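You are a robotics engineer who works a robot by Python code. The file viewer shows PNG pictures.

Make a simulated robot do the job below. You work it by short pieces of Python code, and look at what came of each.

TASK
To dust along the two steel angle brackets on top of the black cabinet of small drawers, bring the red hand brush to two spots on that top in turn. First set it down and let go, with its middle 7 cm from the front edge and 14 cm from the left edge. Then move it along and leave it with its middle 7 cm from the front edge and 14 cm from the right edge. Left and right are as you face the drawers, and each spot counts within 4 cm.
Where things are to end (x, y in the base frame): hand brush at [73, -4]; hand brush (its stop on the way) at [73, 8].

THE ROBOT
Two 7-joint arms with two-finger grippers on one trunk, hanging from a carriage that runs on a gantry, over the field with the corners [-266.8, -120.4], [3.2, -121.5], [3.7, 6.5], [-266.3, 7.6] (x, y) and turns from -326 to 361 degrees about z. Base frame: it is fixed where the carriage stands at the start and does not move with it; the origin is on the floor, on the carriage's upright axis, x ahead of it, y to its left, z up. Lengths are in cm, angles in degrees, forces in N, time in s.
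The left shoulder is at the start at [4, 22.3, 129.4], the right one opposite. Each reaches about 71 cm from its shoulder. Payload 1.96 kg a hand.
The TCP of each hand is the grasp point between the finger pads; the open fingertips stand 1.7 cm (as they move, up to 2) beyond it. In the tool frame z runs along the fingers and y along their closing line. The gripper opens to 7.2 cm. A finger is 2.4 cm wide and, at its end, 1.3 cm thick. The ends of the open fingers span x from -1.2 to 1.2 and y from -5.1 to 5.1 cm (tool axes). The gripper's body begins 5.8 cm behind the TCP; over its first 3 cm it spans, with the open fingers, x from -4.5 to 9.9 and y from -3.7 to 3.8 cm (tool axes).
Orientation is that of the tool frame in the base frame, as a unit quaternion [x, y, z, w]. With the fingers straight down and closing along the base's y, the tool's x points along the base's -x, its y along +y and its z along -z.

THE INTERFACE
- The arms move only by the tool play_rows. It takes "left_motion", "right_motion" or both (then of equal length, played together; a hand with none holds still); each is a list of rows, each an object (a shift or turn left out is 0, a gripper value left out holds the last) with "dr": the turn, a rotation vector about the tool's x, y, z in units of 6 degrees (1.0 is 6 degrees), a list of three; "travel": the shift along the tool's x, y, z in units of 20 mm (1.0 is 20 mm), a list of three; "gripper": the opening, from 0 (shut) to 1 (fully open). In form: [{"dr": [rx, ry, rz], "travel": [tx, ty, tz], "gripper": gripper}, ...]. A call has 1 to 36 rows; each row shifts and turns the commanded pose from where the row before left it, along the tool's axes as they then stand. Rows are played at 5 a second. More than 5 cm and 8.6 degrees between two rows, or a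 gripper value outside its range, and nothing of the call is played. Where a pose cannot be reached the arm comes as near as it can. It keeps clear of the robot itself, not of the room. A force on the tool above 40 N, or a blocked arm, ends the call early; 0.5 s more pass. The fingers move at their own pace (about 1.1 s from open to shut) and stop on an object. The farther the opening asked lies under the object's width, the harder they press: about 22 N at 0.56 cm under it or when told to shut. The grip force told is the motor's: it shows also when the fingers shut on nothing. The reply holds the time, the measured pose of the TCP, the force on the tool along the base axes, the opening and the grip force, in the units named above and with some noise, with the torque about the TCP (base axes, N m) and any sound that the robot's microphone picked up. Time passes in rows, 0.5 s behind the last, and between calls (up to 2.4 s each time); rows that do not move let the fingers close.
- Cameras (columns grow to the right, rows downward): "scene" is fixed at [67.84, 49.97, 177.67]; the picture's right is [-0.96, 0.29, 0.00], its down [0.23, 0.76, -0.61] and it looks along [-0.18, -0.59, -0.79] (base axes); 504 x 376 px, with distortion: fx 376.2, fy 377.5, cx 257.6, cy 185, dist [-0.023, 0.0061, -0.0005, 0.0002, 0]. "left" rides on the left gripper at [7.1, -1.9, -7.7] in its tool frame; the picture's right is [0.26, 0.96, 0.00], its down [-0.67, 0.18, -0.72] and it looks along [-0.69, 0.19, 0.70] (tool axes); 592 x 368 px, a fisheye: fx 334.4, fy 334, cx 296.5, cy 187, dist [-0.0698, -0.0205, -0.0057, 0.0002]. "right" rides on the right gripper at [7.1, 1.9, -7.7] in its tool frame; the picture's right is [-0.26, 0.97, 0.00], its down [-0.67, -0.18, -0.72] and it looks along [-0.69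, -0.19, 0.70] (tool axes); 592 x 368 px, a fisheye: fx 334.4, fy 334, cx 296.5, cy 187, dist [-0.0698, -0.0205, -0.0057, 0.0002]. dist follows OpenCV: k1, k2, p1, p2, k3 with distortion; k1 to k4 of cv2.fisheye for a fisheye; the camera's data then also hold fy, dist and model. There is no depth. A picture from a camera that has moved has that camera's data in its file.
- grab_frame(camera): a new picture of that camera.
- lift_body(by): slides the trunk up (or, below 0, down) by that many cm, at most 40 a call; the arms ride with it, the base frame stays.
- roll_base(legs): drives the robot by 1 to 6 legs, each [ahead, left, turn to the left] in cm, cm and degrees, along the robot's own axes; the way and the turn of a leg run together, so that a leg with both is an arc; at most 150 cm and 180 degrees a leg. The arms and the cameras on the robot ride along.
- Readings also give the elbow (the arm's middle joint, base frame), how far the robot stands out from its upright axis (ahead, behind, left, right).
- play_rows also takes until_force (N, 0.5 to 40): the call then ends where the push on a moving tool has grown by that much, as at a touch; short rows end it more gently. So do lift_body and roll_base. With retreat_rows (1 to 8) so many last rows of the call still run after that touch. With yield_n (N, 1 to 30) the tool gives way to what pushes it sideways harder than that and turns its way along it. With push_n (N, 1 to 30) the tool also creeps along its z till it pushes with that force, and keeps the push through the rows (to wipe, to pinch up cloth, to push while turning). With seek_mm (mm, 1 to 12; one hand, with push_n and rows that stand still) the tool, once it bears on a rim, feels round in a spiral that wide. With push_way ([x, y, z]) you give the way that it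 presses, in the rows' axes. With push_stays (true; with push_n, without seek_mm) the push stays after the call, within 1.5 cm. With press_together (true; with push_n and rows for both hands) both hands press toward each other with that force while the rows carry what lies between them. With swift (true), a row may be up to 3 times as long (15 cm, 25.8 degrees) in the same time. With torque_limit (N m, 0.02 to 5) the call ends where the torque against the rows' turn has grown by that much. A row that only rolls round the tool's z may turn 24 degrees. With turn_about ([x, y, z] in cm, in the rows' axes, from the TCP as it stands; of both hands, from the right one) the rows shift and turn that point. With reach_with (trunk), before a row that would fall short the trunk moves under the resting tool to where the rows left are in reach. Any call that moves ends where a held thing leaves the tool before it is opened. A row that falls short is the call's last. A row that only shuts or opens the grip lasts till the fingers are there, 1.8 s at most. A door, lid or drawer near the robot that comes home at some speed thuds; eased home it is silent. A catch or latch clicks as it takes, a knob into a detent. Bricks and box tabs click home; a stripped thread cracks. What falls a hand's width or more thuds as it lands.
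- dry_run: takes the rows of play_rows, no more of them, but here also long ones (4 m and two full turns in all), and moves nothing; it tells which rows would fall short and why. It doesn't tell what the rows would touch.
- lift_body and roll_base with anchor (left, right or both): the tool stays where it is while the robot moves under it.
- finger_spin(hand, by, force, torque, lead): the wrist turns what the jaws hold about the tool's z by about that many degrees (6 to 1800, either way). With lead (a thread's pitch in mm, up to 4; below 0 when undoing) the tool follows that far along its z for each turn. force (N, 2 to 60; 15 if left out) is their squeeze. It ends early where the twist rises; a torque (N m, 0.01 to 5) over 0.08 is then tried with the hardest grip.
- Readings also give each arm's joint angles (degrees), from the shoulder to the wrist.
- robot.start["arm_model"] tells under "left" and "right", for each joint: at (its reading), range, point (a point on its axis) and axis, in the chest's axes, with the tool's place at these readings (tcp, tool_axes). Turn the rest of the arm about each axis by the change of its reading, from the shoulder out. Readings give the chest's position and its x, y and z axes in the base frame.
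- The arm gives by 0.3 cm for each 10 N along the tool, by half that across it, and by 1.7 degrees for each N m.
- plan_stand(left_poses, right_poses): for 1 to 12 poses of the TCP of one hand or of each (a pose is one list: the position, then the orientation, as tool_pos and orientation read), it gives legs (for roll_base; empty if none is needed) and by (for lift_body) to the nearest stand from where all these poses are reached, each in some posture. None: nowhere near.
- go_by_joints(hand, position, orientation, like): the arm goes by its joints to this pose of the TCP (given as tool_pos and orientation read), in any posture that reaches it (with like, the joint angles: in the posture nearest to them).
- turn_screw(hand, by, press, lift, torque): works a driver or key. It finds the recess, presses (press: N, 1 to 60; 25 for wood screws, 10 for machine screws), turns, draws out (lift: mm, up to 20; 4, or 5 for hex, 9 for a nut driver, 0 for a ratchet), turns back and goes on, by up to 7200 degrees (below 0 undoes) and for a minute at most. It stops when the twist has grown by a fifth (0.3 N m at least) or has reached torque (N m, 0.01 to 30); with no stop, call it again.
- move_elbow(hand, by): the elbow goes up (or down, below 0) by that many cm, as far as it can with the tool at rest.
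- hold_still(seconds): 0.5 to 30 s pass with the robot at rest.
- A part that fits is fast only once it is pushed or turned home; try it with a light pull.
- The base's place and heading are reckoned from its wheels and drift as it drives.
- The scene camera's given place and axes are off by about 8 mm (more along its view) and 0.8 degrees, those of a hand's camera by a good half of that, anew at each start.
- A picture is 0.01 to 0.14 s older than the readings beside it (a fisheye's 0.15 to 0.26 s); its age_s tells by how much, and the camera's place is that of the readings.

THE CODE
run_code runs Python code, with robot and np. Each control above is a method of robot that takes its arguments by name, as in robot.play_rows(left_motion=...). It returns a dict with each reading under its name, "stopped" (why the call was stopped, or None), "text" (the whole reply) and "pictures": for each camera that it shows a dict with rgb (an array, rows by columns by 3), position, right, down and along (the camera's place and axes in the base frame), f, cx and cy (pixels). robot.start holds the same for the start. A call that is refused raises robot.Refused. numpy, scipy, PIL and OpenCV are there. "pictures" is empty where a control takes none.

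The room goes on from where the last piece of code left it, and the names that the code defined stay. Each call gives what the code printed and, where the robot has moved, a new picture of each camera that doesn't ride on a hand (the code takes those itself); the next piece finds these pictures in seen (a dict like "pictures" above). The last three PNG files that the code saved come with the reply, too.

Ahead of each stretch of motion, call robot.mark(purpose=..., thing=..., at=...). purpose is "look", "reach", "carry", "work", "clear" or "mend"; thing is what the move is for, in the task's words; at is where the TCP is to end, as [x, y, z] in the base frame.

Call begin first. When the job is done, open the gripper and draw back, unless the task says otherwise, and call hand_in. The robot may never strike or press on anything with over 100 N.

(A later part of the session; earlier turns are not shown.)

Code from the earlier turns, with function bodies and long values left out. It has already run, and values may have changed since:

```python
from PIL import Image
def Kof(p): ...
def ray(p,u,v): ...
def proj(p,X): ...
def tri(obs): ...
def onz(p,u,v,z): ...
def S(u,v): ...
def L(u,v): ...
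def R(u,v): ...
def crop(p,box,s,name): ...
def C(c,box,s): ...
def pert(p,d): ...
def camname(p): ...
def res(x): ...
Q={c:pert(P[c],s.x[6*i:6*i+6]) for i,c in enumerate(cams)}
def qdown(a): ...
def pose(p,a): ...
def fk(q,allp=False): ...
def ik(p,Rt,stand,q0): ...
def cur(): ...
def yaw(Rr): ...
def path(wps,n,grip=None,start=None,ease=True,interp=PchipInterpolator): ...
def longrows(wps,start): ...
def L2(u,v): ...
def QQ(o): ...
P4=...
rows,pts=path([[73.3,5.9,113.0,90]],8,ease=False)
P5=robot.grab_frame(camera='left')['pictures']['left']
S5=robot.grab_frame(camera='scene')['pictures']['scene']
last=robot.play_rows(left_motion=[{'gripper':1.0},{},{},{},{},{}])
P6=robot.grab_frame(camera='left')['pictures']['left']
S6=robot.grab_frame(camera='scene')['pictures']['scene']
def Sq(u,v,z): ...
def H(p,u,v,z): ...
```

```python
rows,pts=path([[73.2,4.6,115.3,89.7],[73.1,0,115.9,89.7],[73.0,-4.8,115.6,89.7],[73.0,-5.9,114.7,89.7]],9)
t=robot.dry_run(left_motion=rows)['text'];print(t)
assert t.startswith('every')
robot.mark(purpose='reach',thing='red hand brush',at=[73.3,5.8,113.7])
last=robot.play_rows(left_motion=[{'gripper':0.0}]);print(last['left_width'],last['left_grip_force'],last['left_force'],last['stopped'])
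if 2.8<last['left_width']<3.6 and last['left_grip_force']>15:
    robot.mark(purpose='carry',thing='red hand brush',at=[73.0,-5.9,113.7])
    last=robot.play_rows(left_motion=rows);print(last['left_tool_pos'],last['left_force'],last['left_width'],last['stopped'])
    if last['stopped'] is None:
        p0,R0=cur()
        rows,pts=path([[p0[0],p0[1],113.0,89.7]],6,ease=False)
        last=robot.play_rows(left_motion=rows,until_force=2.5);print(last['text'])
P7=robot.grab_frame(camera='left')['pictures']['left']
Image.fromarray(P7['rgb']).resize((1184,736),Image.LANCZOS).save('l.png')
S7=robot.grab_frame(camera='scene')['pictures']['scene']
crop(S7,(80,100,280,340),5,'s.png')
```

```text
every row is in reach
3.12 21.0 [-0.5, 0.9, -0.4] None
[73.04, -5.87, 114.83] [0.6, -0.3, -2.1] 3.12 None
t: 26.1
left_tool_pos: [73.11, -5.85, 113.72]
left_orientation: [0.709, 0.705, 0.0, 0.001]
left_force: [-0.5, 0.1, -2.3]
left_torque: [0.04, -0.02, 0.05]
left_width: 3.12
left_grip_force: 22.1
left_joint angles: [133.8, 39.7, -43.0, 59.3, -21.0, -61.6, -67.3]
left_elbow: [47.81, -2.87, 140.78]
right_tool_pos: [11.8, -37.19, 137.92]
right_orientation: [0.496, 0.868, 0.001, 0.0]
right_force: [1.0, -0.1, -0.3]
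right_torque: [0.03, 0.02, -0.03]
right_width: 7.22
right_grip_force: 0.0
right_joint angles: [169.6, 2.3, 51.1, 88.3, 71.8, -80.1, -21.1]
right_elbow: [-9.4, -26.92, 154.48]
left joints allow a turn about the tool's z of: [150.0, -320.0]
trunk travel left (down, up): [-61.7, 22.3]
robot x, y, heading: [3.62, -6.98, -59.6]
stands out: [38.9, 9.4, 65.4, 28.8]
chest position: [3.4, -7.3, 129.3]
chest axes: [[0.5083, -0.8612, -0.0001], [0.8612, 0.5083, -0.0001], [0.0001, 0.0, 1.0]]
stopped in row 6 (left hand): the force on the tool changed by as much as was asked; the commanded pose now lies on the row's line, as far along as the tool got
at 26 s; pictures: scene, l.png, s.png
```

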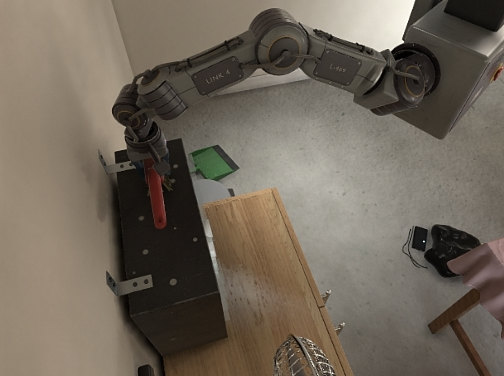

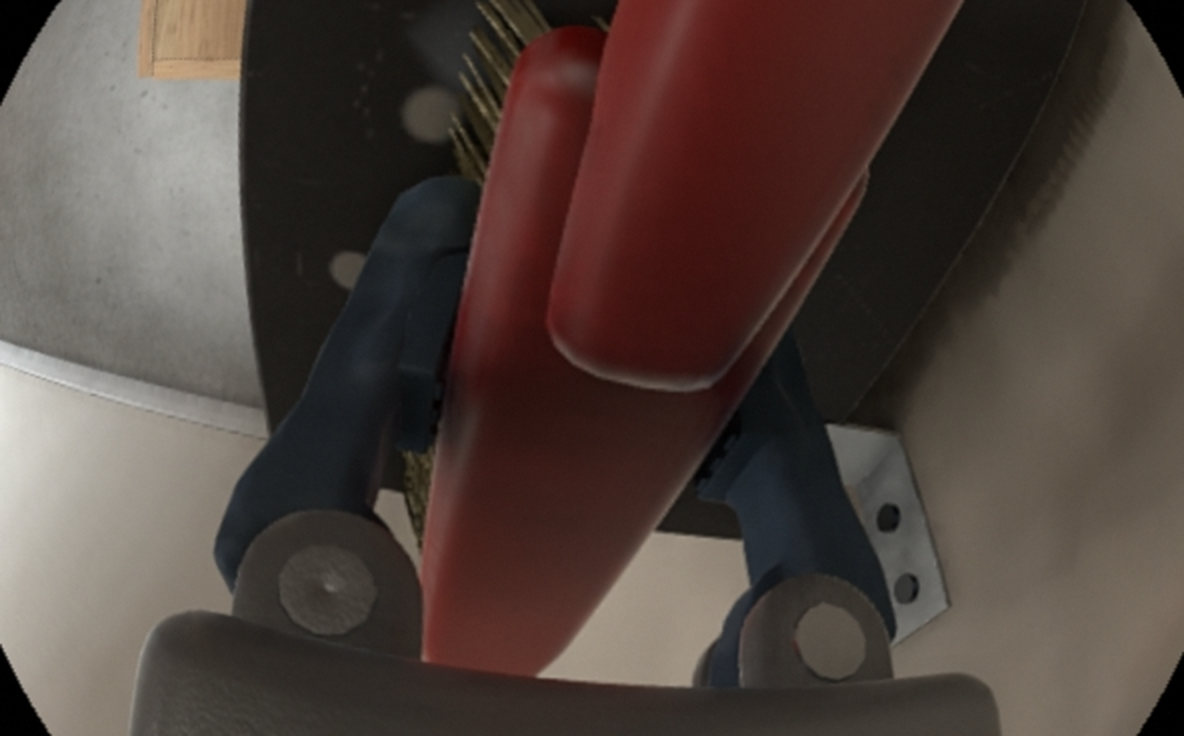

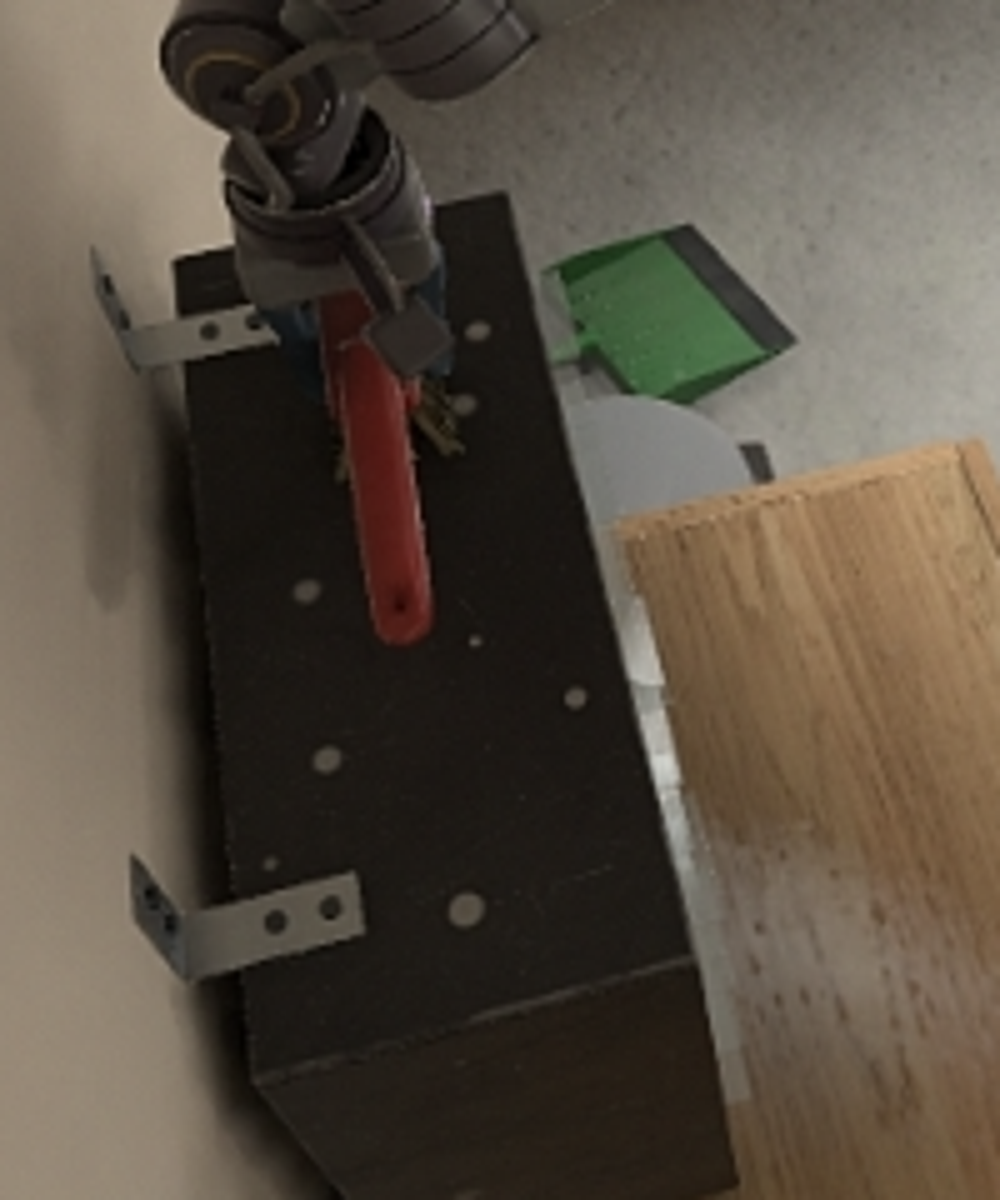

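```python
print('handle end',Sq(404,643,115.3),'edge',H(P7,700,535,109.3),H(P7,390,490,109.3))
rows,pts=path([[73.1,-5.85,118.5,89.7],[69.5,-6,124,90],[60,-7,127,93]],11)
rows=[{'gripper':1.0}]+rows
t=robot.dry_run(left_motion=rows)['text'];print(t)
assert t.startswith('every')
robot.mark(purpose='clear',thing='red hand brush',at=[60,-7,127])
last=robot.play_rows(left_motion=rows);print(last['text'])
P8=robot.grab_frame(camera='left')['pictures']['left']
Image.fromarray(P8['rgb']).resize((1184,736),Image.LANCZOS).save('l.png')
S8=robot.grab_frame(camera='scene')['pictures']['scene']
crop(S8,(80,100,280,340),5,'s.png')
```

```text
handle end [ 74.1  10.4 115.3] edge [ 80.25 -17.98 109.3 ] [ 69.16 -18.04 109.3 ]
every row is in reach
t: 29.7
left_tool_pos: [59.84, -7.12, 127.13]
left_orientation: [0.687, 0.726, 0.002, 0.0]
left_force: [0.6, 0.2, -0.1]
left_torque: [0.01, 0.0, 0.01]
left_width: 7.18
left_grip_force: 0.1
left_joint angles: [162.5, 7.9, -55.9, 97.8, -23.0, -63.9, -62.2]
left_elbow: [34.16, -4.2, 153.24]
right_tool_pos: [11.81, -37.18, 137.92]
right_orientation: [0.496, 0.868, 0.001, 0.0]
right_force: [-0.4, 0.4, -0.3]
right_torque: [0.02, -0.01, -0.01]
right_width: 7.22
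right_grip_force: 0.1
right_joint angles: [169.6, 2.3, 51.1, 88.3, 71.8, -80.0, -21.1]
right_elbow: [-9.44, -26.72, 154.87]
left joints allow a turn about the tool's z of: [140.0, -250.0]
trunk travel left (down, up): [-61.7, 22.3]
robot x, y, heading: [3.62, -6.98, -59.5]
stands out: [34.6, 9.4, 53.8, 28.7]
chest position: [3.4, -7.3, 129.31]
chest axes: [[0.5083, -0.8612, 0.0], [0.8612, 0.5083, 0.0], [0.0, 0.0, 1.0]]
at 30 s; pictures: scene, l.png, s.png
```

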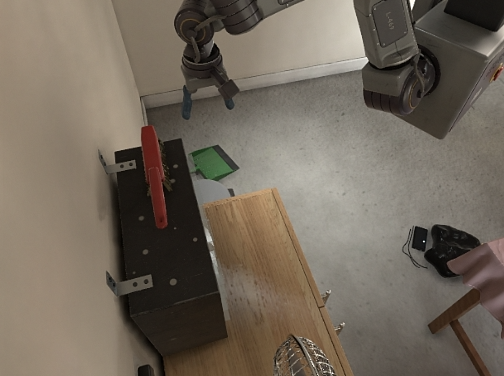

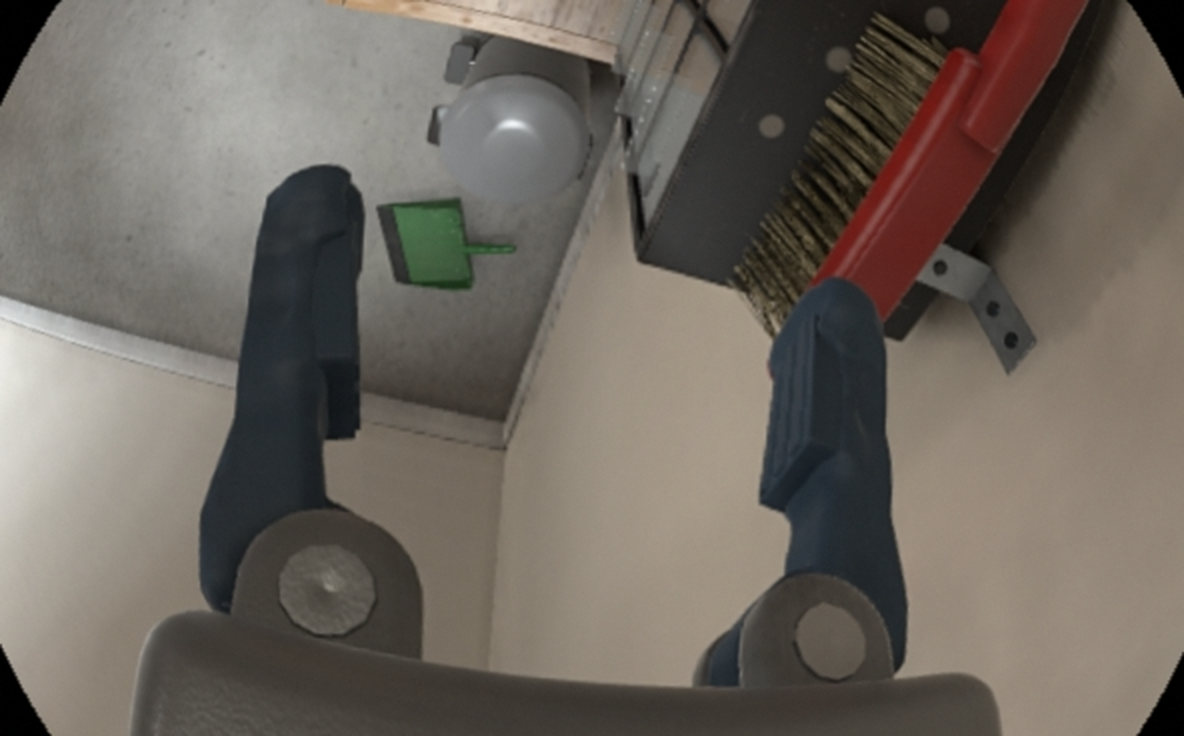

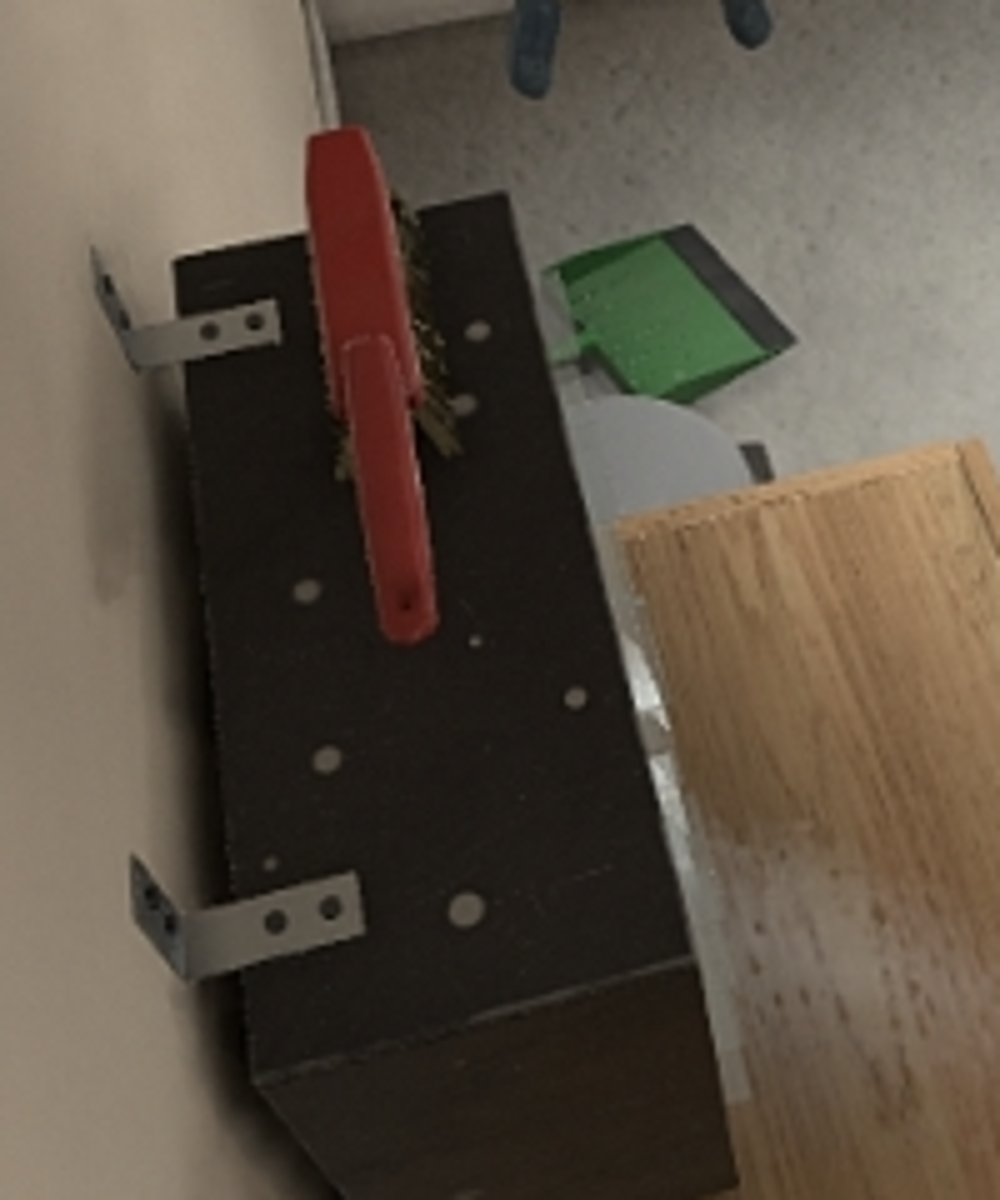

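```python
a=Sq(335,130,114.6);b=Sq(411,642,115.3);m=(a+b)/2;c_=Sq(506,191,109.2)
print(a,b,'middle',m,'corner',c_,'from front',m[0]-c_[0],'from right',m[1]-c_[1])
print('hand cam: corner',H(P8,637,260,109.2),'handle start',H(P8,985,140,115.2),'bristles',H(P8,733,272,109.2),H(P8,876,14,109.2))
```

```text
[ 73.39 -18.6  114.6 ] [ 73.84  10.43 115.3 ] middle [ 73.615  -4.085 114.95 ] corner [ 66.25 -17.84 109.2 ] from front 7.365000000000009 from right 13.754999999999999
hand cam: corner [ 65.27 -16.97 109.2 ] handle start [ 73.54  -3.08 115.2 ] bristles [ 69.93 -16.08 109.2 ] [ 70.11  -1.35 109.2 ]
at 30 s; pictures: none, as the robot has not moved
```

Request:
hand_in()

```text
Handed in.
```

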